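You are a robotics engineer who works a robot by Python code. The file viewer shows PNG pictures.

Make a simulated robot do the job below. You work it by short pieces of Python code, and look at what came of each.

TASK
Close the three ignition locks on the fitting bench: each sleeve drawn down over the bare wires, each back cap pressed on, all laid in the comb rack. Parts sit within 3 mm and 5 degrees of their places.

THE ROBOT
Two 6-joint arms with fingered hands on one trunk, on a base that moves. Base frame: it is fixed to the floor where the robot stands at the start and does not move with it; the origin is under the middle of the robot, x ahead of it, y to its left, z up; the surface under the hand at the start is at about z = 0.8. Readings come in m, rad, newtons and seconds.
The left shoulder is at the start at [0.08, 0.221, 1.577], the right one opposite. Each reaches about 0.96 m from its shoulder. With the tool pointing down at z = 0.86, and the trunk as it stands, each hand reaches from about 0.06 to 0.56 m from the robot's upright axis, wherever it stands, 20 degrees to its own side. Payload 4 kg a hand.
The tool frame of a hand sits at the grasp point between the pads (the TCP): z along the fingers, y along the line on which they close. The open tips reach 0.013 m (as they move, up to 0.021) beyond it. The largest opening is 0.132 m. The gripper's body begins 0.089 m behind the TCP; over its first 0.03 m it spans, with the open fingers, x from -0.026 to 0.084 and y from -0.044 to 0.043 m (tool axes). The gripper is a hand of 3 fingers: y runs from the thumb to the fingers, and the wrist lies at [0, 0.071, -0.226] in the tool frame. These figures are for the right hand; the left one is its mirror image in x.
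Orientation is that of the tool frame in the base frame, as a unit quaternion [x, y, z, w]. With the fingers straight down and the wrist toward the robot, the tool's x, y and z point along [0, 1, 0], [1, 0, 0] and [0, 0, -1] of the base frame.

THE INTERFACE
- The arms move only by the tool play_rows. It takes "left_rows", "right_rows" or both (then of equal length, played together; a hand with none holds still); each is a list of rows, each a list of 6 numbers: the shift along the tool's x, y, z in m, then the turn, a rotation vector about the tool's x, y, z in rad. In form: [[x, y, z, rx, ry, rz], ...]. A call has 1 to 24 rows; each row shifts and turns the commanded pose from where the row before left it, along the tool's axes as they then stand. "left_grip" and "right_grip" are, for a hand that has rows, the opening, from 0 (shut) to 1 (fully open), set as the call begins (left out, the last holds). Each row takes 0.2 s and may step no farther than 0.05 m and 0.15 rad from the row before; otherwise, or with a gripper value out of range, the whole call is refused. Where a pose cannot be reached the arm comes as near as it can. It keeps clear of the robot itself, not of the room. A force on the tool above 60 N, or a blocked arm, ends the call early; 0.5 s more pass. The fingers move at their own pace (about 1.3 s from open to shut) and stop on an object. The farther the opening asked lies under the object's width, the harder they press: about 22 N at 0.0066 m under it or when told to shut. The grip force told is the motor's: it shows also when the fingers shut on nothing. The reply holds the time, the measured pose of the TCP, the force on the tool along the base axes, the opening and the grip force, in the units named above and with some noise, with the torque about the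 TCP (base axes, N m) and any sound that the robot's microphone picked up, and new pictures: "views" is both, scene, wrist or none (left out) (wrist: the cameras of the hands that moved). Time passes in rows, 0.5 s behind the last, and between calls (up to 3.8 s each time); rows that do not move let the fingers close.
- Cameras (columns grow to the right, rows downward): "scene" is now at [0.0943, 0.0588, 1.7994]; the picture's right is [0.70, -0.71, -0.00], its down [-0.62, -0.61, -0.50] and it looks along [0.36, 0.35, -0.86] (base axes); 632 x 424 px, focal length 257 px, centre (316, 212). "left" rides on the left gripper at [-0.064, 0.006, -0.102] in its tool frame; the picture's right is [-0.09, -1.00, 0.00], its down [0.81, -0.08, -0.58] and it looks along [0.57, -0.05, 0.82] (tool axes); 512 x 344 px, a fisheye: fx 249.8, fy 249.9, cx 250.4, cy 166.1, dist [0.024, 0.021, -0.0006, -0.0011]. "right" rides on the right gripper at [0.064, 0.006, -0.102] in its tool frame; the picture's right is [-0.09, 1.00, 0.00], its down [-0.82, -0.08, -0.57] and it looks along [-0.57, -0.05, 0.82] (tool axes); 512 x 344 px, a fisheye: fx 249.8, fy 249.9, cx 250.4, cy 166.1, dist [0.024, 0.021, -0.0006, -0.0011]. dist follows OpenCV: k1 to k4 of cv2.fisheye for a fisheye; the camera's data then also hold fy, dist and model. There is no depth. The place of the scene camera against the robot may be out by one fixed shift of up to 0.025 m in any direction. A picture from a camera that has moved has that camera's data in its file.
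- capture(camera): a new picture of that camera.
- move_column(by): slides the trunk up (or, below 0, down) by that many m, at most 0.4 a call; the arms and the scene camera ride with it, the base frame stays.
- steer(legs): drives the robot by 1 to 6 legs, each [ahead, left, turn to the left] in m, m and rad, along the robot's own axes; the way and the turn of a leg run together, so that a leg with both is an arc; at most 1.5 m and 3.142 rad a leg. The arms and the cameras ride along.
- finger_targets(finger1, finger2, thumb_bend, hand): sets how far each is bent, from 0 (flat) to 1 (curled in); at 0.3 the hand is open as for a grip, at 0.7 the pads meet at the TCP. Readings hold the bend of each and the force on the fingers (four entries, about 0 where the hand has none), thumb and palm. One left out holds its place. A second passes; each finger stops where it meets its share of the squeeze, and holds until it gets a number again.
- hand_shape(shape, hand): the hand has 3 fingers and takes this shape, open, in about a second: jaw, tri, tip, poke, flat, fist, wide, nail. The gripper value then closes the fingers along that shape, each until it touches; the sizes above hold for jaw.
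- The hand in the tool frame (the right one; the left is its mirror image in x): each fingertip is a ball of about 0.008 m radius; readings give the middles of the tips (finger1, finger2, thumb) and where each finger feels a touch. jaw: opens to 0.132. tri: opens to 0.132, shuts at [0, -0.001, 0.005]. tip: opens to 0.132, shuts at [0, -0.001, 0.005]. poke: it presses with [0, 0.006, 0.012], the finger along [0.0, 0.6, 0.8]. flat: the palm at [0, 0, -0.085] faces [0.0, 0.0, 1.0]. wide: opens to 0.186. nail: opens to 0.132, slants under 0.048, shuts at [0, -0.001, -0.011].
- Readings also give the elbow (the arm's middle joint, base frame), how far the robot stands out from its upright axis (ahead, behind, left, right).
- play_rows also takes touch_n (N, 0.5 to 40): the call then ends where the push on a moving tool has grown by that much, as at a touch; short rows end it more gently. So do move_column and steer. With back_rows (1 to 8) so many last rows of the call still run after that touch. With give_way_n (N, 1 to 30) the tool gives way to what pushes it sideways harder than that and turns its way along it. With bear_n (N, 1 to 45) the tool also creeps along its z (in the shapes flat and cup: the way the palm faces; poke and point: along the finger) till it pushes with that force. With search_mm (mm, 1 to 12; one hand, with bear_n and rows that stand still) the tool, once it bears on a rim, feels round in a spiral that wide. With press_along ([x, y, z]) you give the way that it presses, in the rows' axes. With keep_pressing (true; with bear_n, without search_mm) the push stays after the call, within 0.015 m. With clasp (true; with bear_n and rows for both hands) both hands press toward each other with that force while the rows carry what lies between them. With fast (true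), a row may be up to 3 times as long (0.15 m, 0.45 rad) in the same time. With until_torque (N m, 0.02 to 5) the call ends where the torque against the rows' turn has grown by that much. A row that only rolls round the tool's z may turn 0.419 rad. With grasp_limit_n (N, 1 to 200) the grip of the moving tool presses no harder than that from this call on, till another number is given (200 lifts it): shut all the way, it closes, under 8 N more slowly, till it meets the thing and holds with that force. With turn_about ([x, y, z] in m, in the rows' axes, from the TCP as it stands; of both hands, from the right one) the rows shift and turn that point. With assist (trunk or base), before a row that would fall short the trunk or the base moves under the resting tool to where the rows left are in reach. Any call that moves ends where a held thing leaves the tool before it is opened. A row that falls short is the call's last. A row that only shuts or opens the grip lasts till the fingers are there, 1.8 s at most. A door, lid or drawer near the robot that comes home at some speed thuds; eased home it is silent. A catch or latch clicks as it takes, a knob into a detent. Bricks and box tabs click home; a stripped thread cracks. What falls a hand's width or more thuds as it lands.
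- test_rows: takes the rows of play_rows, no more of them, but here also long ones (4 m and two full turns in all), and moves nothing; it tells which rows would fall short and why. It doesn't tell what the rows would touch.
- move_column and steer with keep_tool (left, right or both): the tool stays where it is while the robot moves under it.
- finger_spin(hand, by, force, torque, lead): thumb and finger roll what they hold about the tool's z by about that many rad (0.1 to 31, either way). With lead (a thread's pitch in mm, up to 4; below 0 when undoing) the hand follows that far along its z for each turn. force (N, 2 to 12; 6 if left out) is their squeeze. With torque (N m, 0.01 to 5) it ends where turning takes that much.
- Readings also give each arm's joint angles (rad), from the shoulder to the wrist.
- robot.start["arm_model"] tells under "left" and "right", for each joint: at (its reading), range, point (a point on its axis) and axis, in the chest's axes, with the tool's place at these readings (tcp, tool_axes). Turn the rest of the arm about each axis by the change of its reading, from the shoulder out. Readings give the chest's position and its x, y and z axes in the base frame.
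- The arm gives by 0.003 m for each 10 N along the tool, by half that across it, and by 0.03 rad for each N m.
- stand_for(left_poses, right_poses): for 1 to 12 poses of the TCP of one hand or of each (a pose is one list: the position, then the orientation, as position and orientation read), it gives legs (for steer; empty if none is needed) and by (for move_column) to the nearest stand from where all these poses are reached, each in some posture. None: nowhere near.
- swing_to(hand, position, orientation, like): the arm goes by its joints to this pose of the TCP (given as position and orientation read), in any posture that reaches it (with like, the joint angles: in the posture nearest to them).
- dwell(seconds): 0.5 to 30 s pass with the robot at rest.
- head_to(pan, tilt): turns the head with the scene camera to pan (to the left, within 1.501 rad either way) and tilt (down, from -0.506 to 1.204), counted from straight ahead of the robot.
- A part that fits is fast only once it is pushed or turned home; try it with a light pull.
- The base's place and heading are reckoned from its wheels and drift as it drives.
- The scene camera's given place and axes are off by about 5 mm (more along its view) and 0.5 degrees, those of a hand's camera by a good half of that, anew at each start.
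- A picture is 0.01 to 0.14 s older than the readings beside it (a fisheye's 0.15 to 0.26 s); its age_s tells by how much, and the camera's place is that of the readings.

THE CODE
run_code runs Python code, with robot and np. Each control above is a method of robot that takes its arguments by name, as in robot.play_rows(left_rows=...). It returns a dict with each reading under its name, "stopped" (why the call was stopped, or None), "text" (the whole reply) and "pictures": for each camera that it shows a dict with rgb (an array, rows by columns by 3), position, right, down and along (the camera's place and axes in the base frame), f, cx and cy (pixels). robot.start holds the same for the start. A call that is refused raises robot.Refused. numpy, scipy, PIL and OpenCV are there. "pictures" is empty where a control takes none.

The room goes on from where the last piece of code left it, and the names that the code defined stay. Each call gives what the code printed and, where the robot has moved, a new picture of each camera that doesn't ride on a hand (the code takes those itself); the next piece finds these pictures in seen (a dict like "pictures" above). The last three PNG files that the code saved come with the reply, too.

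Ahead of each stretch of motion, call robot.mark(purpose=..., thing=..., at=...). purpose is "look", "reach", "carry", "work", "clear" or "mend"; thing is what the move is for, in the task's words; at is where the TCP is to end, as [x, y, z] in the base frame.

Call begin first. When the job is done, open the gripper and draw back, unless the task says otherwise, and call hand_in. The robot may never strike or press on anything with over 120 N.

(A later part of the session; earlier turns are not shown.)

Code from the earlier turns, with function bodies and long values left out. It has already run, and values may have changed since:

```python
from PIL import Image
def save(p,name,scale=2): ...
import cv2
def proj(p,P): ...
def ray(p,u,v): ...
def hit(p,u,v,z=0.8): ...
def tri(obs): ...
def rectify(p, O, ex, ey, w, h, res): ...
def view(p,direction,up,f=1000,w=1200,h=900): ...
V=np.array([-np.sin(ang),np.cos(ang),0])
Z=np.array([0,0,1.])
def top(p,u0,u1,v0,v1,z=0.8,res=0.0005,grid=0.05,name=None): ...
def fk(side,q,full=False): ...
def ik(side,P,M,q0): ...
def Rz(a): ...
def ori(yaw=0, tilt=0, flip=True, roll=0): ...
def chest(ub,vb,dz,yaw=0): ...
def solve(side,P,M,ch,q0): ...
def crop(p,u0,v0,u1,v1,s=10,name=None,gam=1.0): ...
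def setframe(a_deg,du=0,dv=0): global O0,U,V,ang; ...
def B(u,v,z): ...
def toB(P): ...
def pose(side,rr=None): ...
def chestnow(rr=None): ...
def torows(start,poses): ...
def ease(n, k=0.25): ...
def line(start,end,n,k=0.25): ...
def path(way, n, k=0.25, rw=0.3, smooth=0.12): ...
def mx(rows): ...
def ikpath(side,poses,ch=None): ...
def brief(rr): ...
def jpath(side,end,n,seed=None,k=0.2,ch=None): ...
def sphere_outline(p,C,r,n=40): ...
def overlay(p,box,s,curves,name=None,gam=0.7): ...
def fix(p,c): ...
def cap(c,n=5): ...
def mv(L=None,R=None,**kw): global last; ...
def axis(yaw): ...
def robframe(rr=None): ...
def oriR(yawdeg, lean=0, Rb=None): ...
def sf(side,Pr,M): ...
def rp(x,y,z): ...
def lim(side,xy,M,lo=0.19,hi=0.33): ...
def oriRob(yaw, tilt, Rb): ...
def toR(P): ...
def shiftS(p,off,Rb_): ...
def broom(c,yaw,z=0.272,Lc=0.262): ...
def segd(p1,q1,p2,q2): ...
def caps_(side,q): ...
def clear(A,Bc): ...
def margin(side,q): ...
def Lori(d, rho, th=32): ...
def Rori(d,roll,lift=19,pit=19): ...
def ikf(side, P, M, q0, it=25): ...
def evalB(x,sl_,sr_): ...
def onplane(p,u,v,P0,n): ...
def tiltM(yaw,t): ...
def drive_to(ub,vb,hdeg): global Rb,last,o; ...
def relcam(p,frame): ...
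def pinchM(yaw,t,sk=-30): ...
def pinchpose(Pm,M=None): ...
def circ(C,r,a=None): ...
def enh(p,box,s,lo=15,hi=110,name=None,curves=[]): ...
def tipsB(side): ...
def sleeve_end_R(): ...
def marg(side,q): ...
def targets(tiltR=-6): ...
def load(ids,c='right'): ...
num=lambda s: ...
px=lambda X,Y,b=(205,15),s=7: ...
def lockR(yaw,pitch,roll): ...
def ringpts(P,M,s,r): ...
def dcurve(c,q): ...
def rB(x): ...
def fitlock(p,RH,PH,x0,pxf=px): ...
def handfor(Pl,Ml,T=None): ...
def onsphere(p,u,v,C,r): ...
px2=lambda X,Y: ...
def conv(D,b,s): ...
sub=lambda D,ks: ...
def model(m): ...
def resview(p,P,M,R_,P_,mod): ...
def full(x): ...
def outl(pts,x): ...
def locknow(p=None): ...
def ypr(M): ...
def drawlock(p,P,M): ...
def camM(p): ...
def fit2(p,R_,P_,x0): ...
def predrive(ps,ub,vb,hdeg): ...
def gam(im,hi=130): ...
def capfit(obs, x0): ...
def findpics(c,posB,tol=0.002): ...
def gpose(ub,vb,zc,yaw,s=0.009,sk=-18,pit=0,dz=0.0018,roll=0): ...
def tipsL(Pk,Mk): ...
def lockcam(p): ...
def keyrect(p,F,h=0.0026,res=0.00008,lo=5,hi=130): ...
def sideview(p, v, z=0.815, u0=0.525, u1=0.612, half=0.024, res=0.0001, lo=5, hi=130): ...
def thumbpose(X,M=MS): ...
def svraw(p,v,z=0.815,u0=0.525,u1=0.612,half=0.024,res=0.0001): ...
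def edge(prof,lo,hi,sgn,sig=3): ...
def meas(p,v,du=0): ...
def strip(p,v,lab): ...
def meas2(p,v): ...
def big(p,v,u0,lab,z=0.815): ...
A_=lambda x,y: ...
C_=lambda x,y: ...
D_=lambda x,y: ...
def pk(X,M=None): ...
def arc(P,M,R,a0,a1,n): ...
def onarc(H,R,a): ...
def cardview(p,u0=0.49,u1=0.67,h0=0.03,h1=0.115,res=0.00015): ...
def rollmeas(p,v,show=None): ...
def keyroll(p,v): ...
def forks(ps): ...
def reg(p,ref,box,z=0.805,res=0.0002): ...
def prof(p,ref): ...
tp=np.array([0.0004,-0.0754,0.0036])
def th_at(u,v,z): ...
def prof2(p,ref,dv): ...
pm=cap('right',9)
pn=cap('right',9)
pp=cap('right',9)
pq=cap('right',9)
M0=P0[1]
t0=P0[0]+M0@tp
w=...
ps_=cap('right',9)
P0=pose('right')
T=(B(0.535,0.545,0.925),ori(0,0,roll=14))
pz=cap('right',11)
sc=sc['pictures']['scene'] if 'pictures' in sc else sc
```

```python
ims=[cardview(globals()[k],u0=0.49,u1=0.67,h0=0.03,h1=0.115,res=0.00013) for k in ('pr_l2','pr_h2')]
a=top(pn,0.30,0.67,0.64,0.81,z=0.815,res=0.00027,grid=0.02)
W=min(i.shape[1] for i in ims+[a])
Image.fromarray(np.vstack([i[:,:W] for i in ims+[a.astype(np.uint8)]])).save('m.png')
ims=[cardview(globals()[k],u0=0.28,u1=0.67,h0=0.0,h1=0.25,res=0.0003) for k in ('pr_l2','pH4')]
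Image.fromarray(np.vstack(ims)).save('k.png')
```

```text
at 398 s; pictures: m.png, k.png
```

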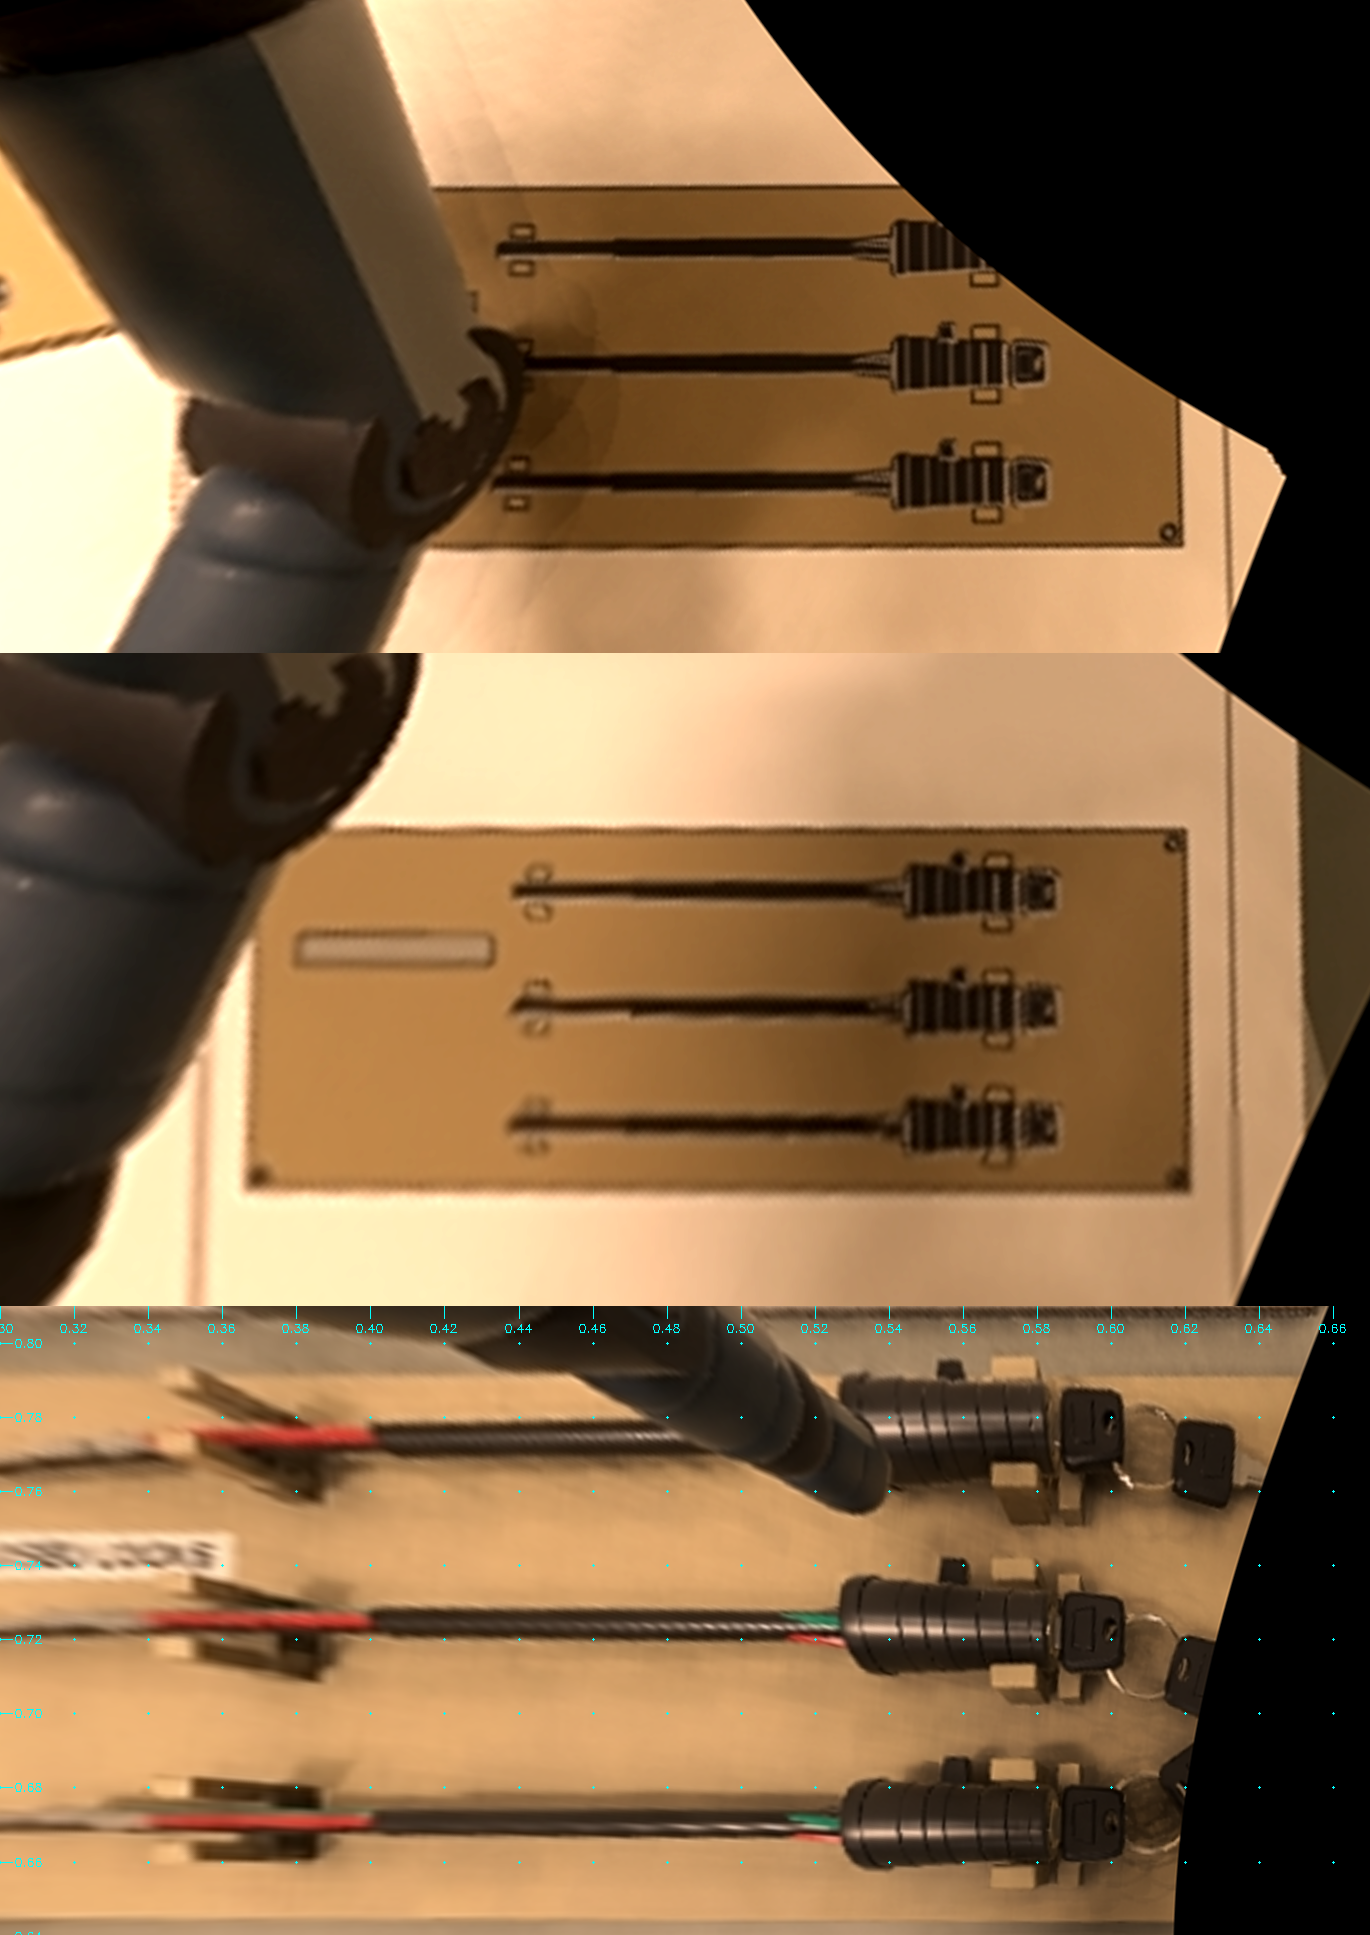

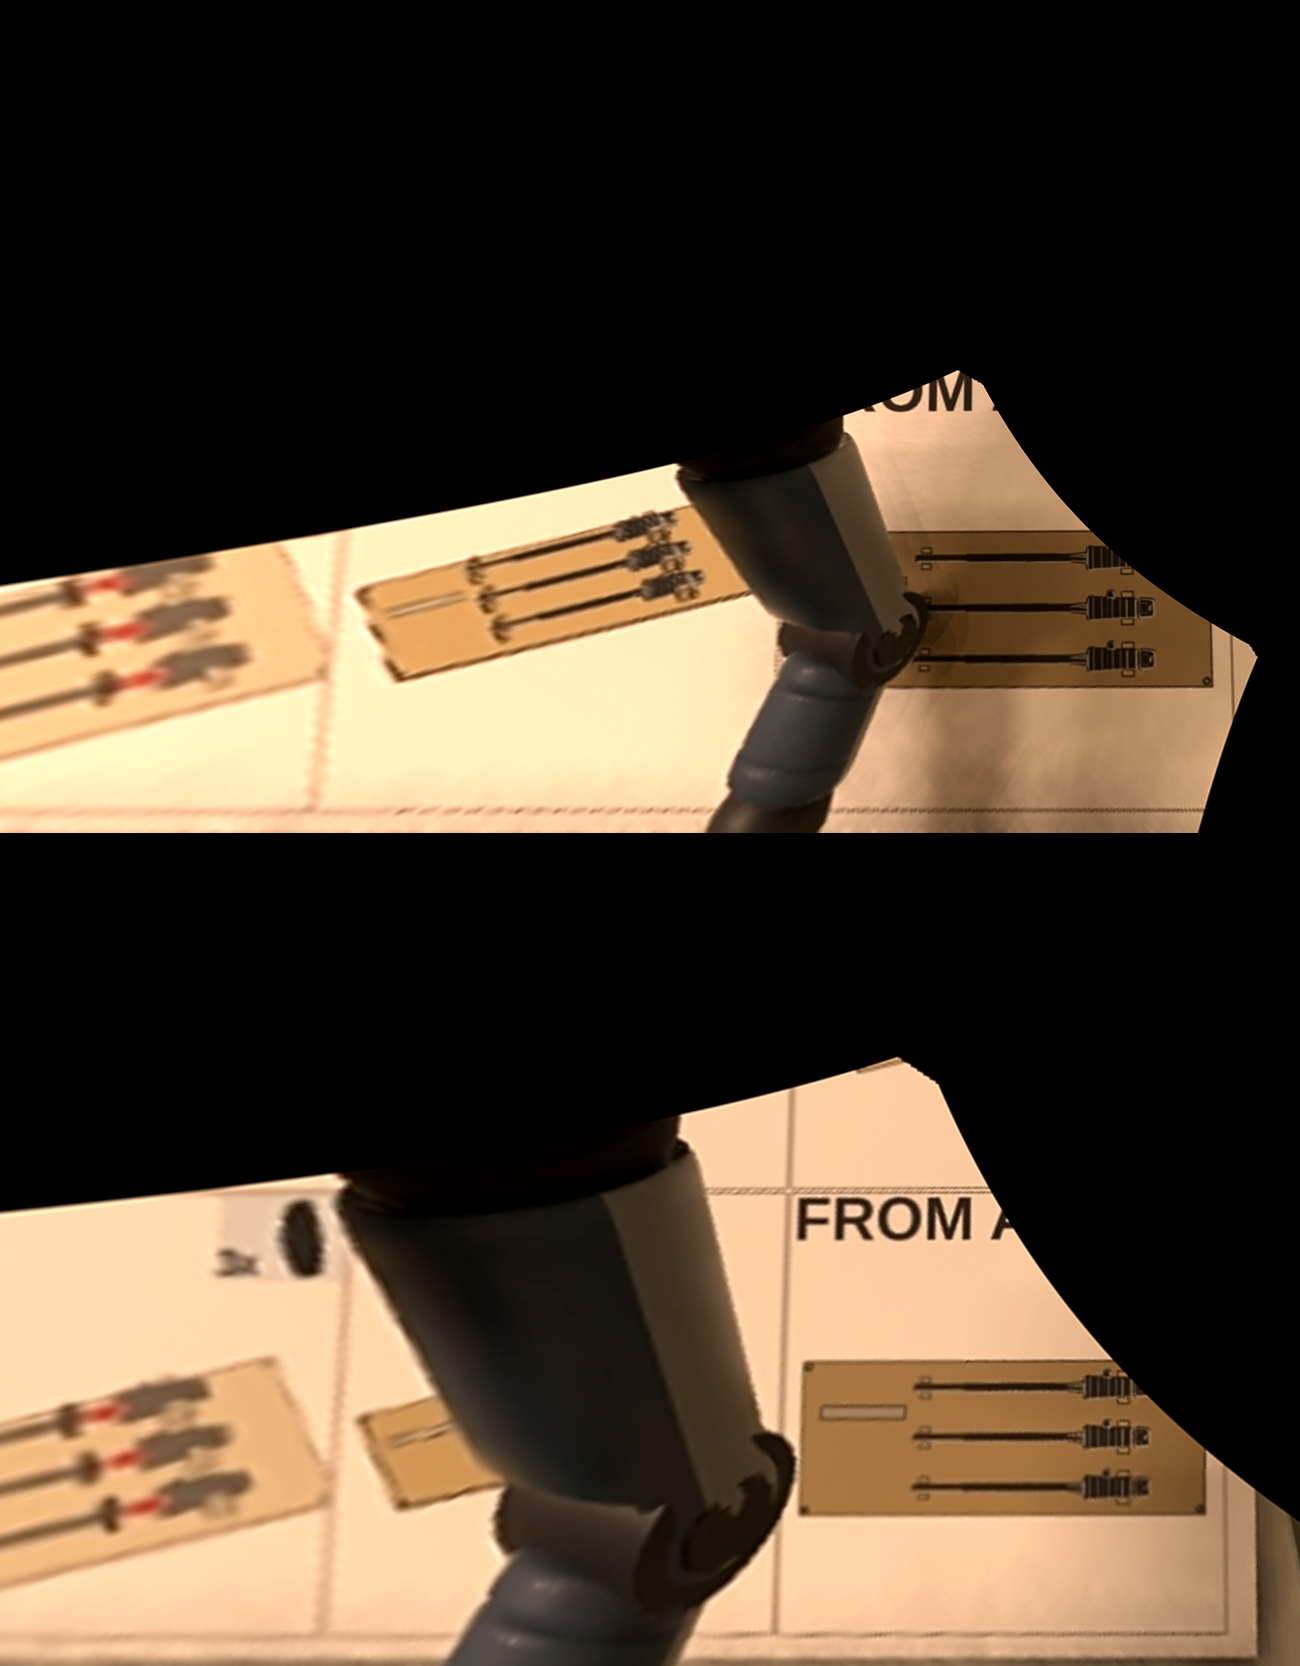

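Request:
hand_in()

```text
Handed in.
```

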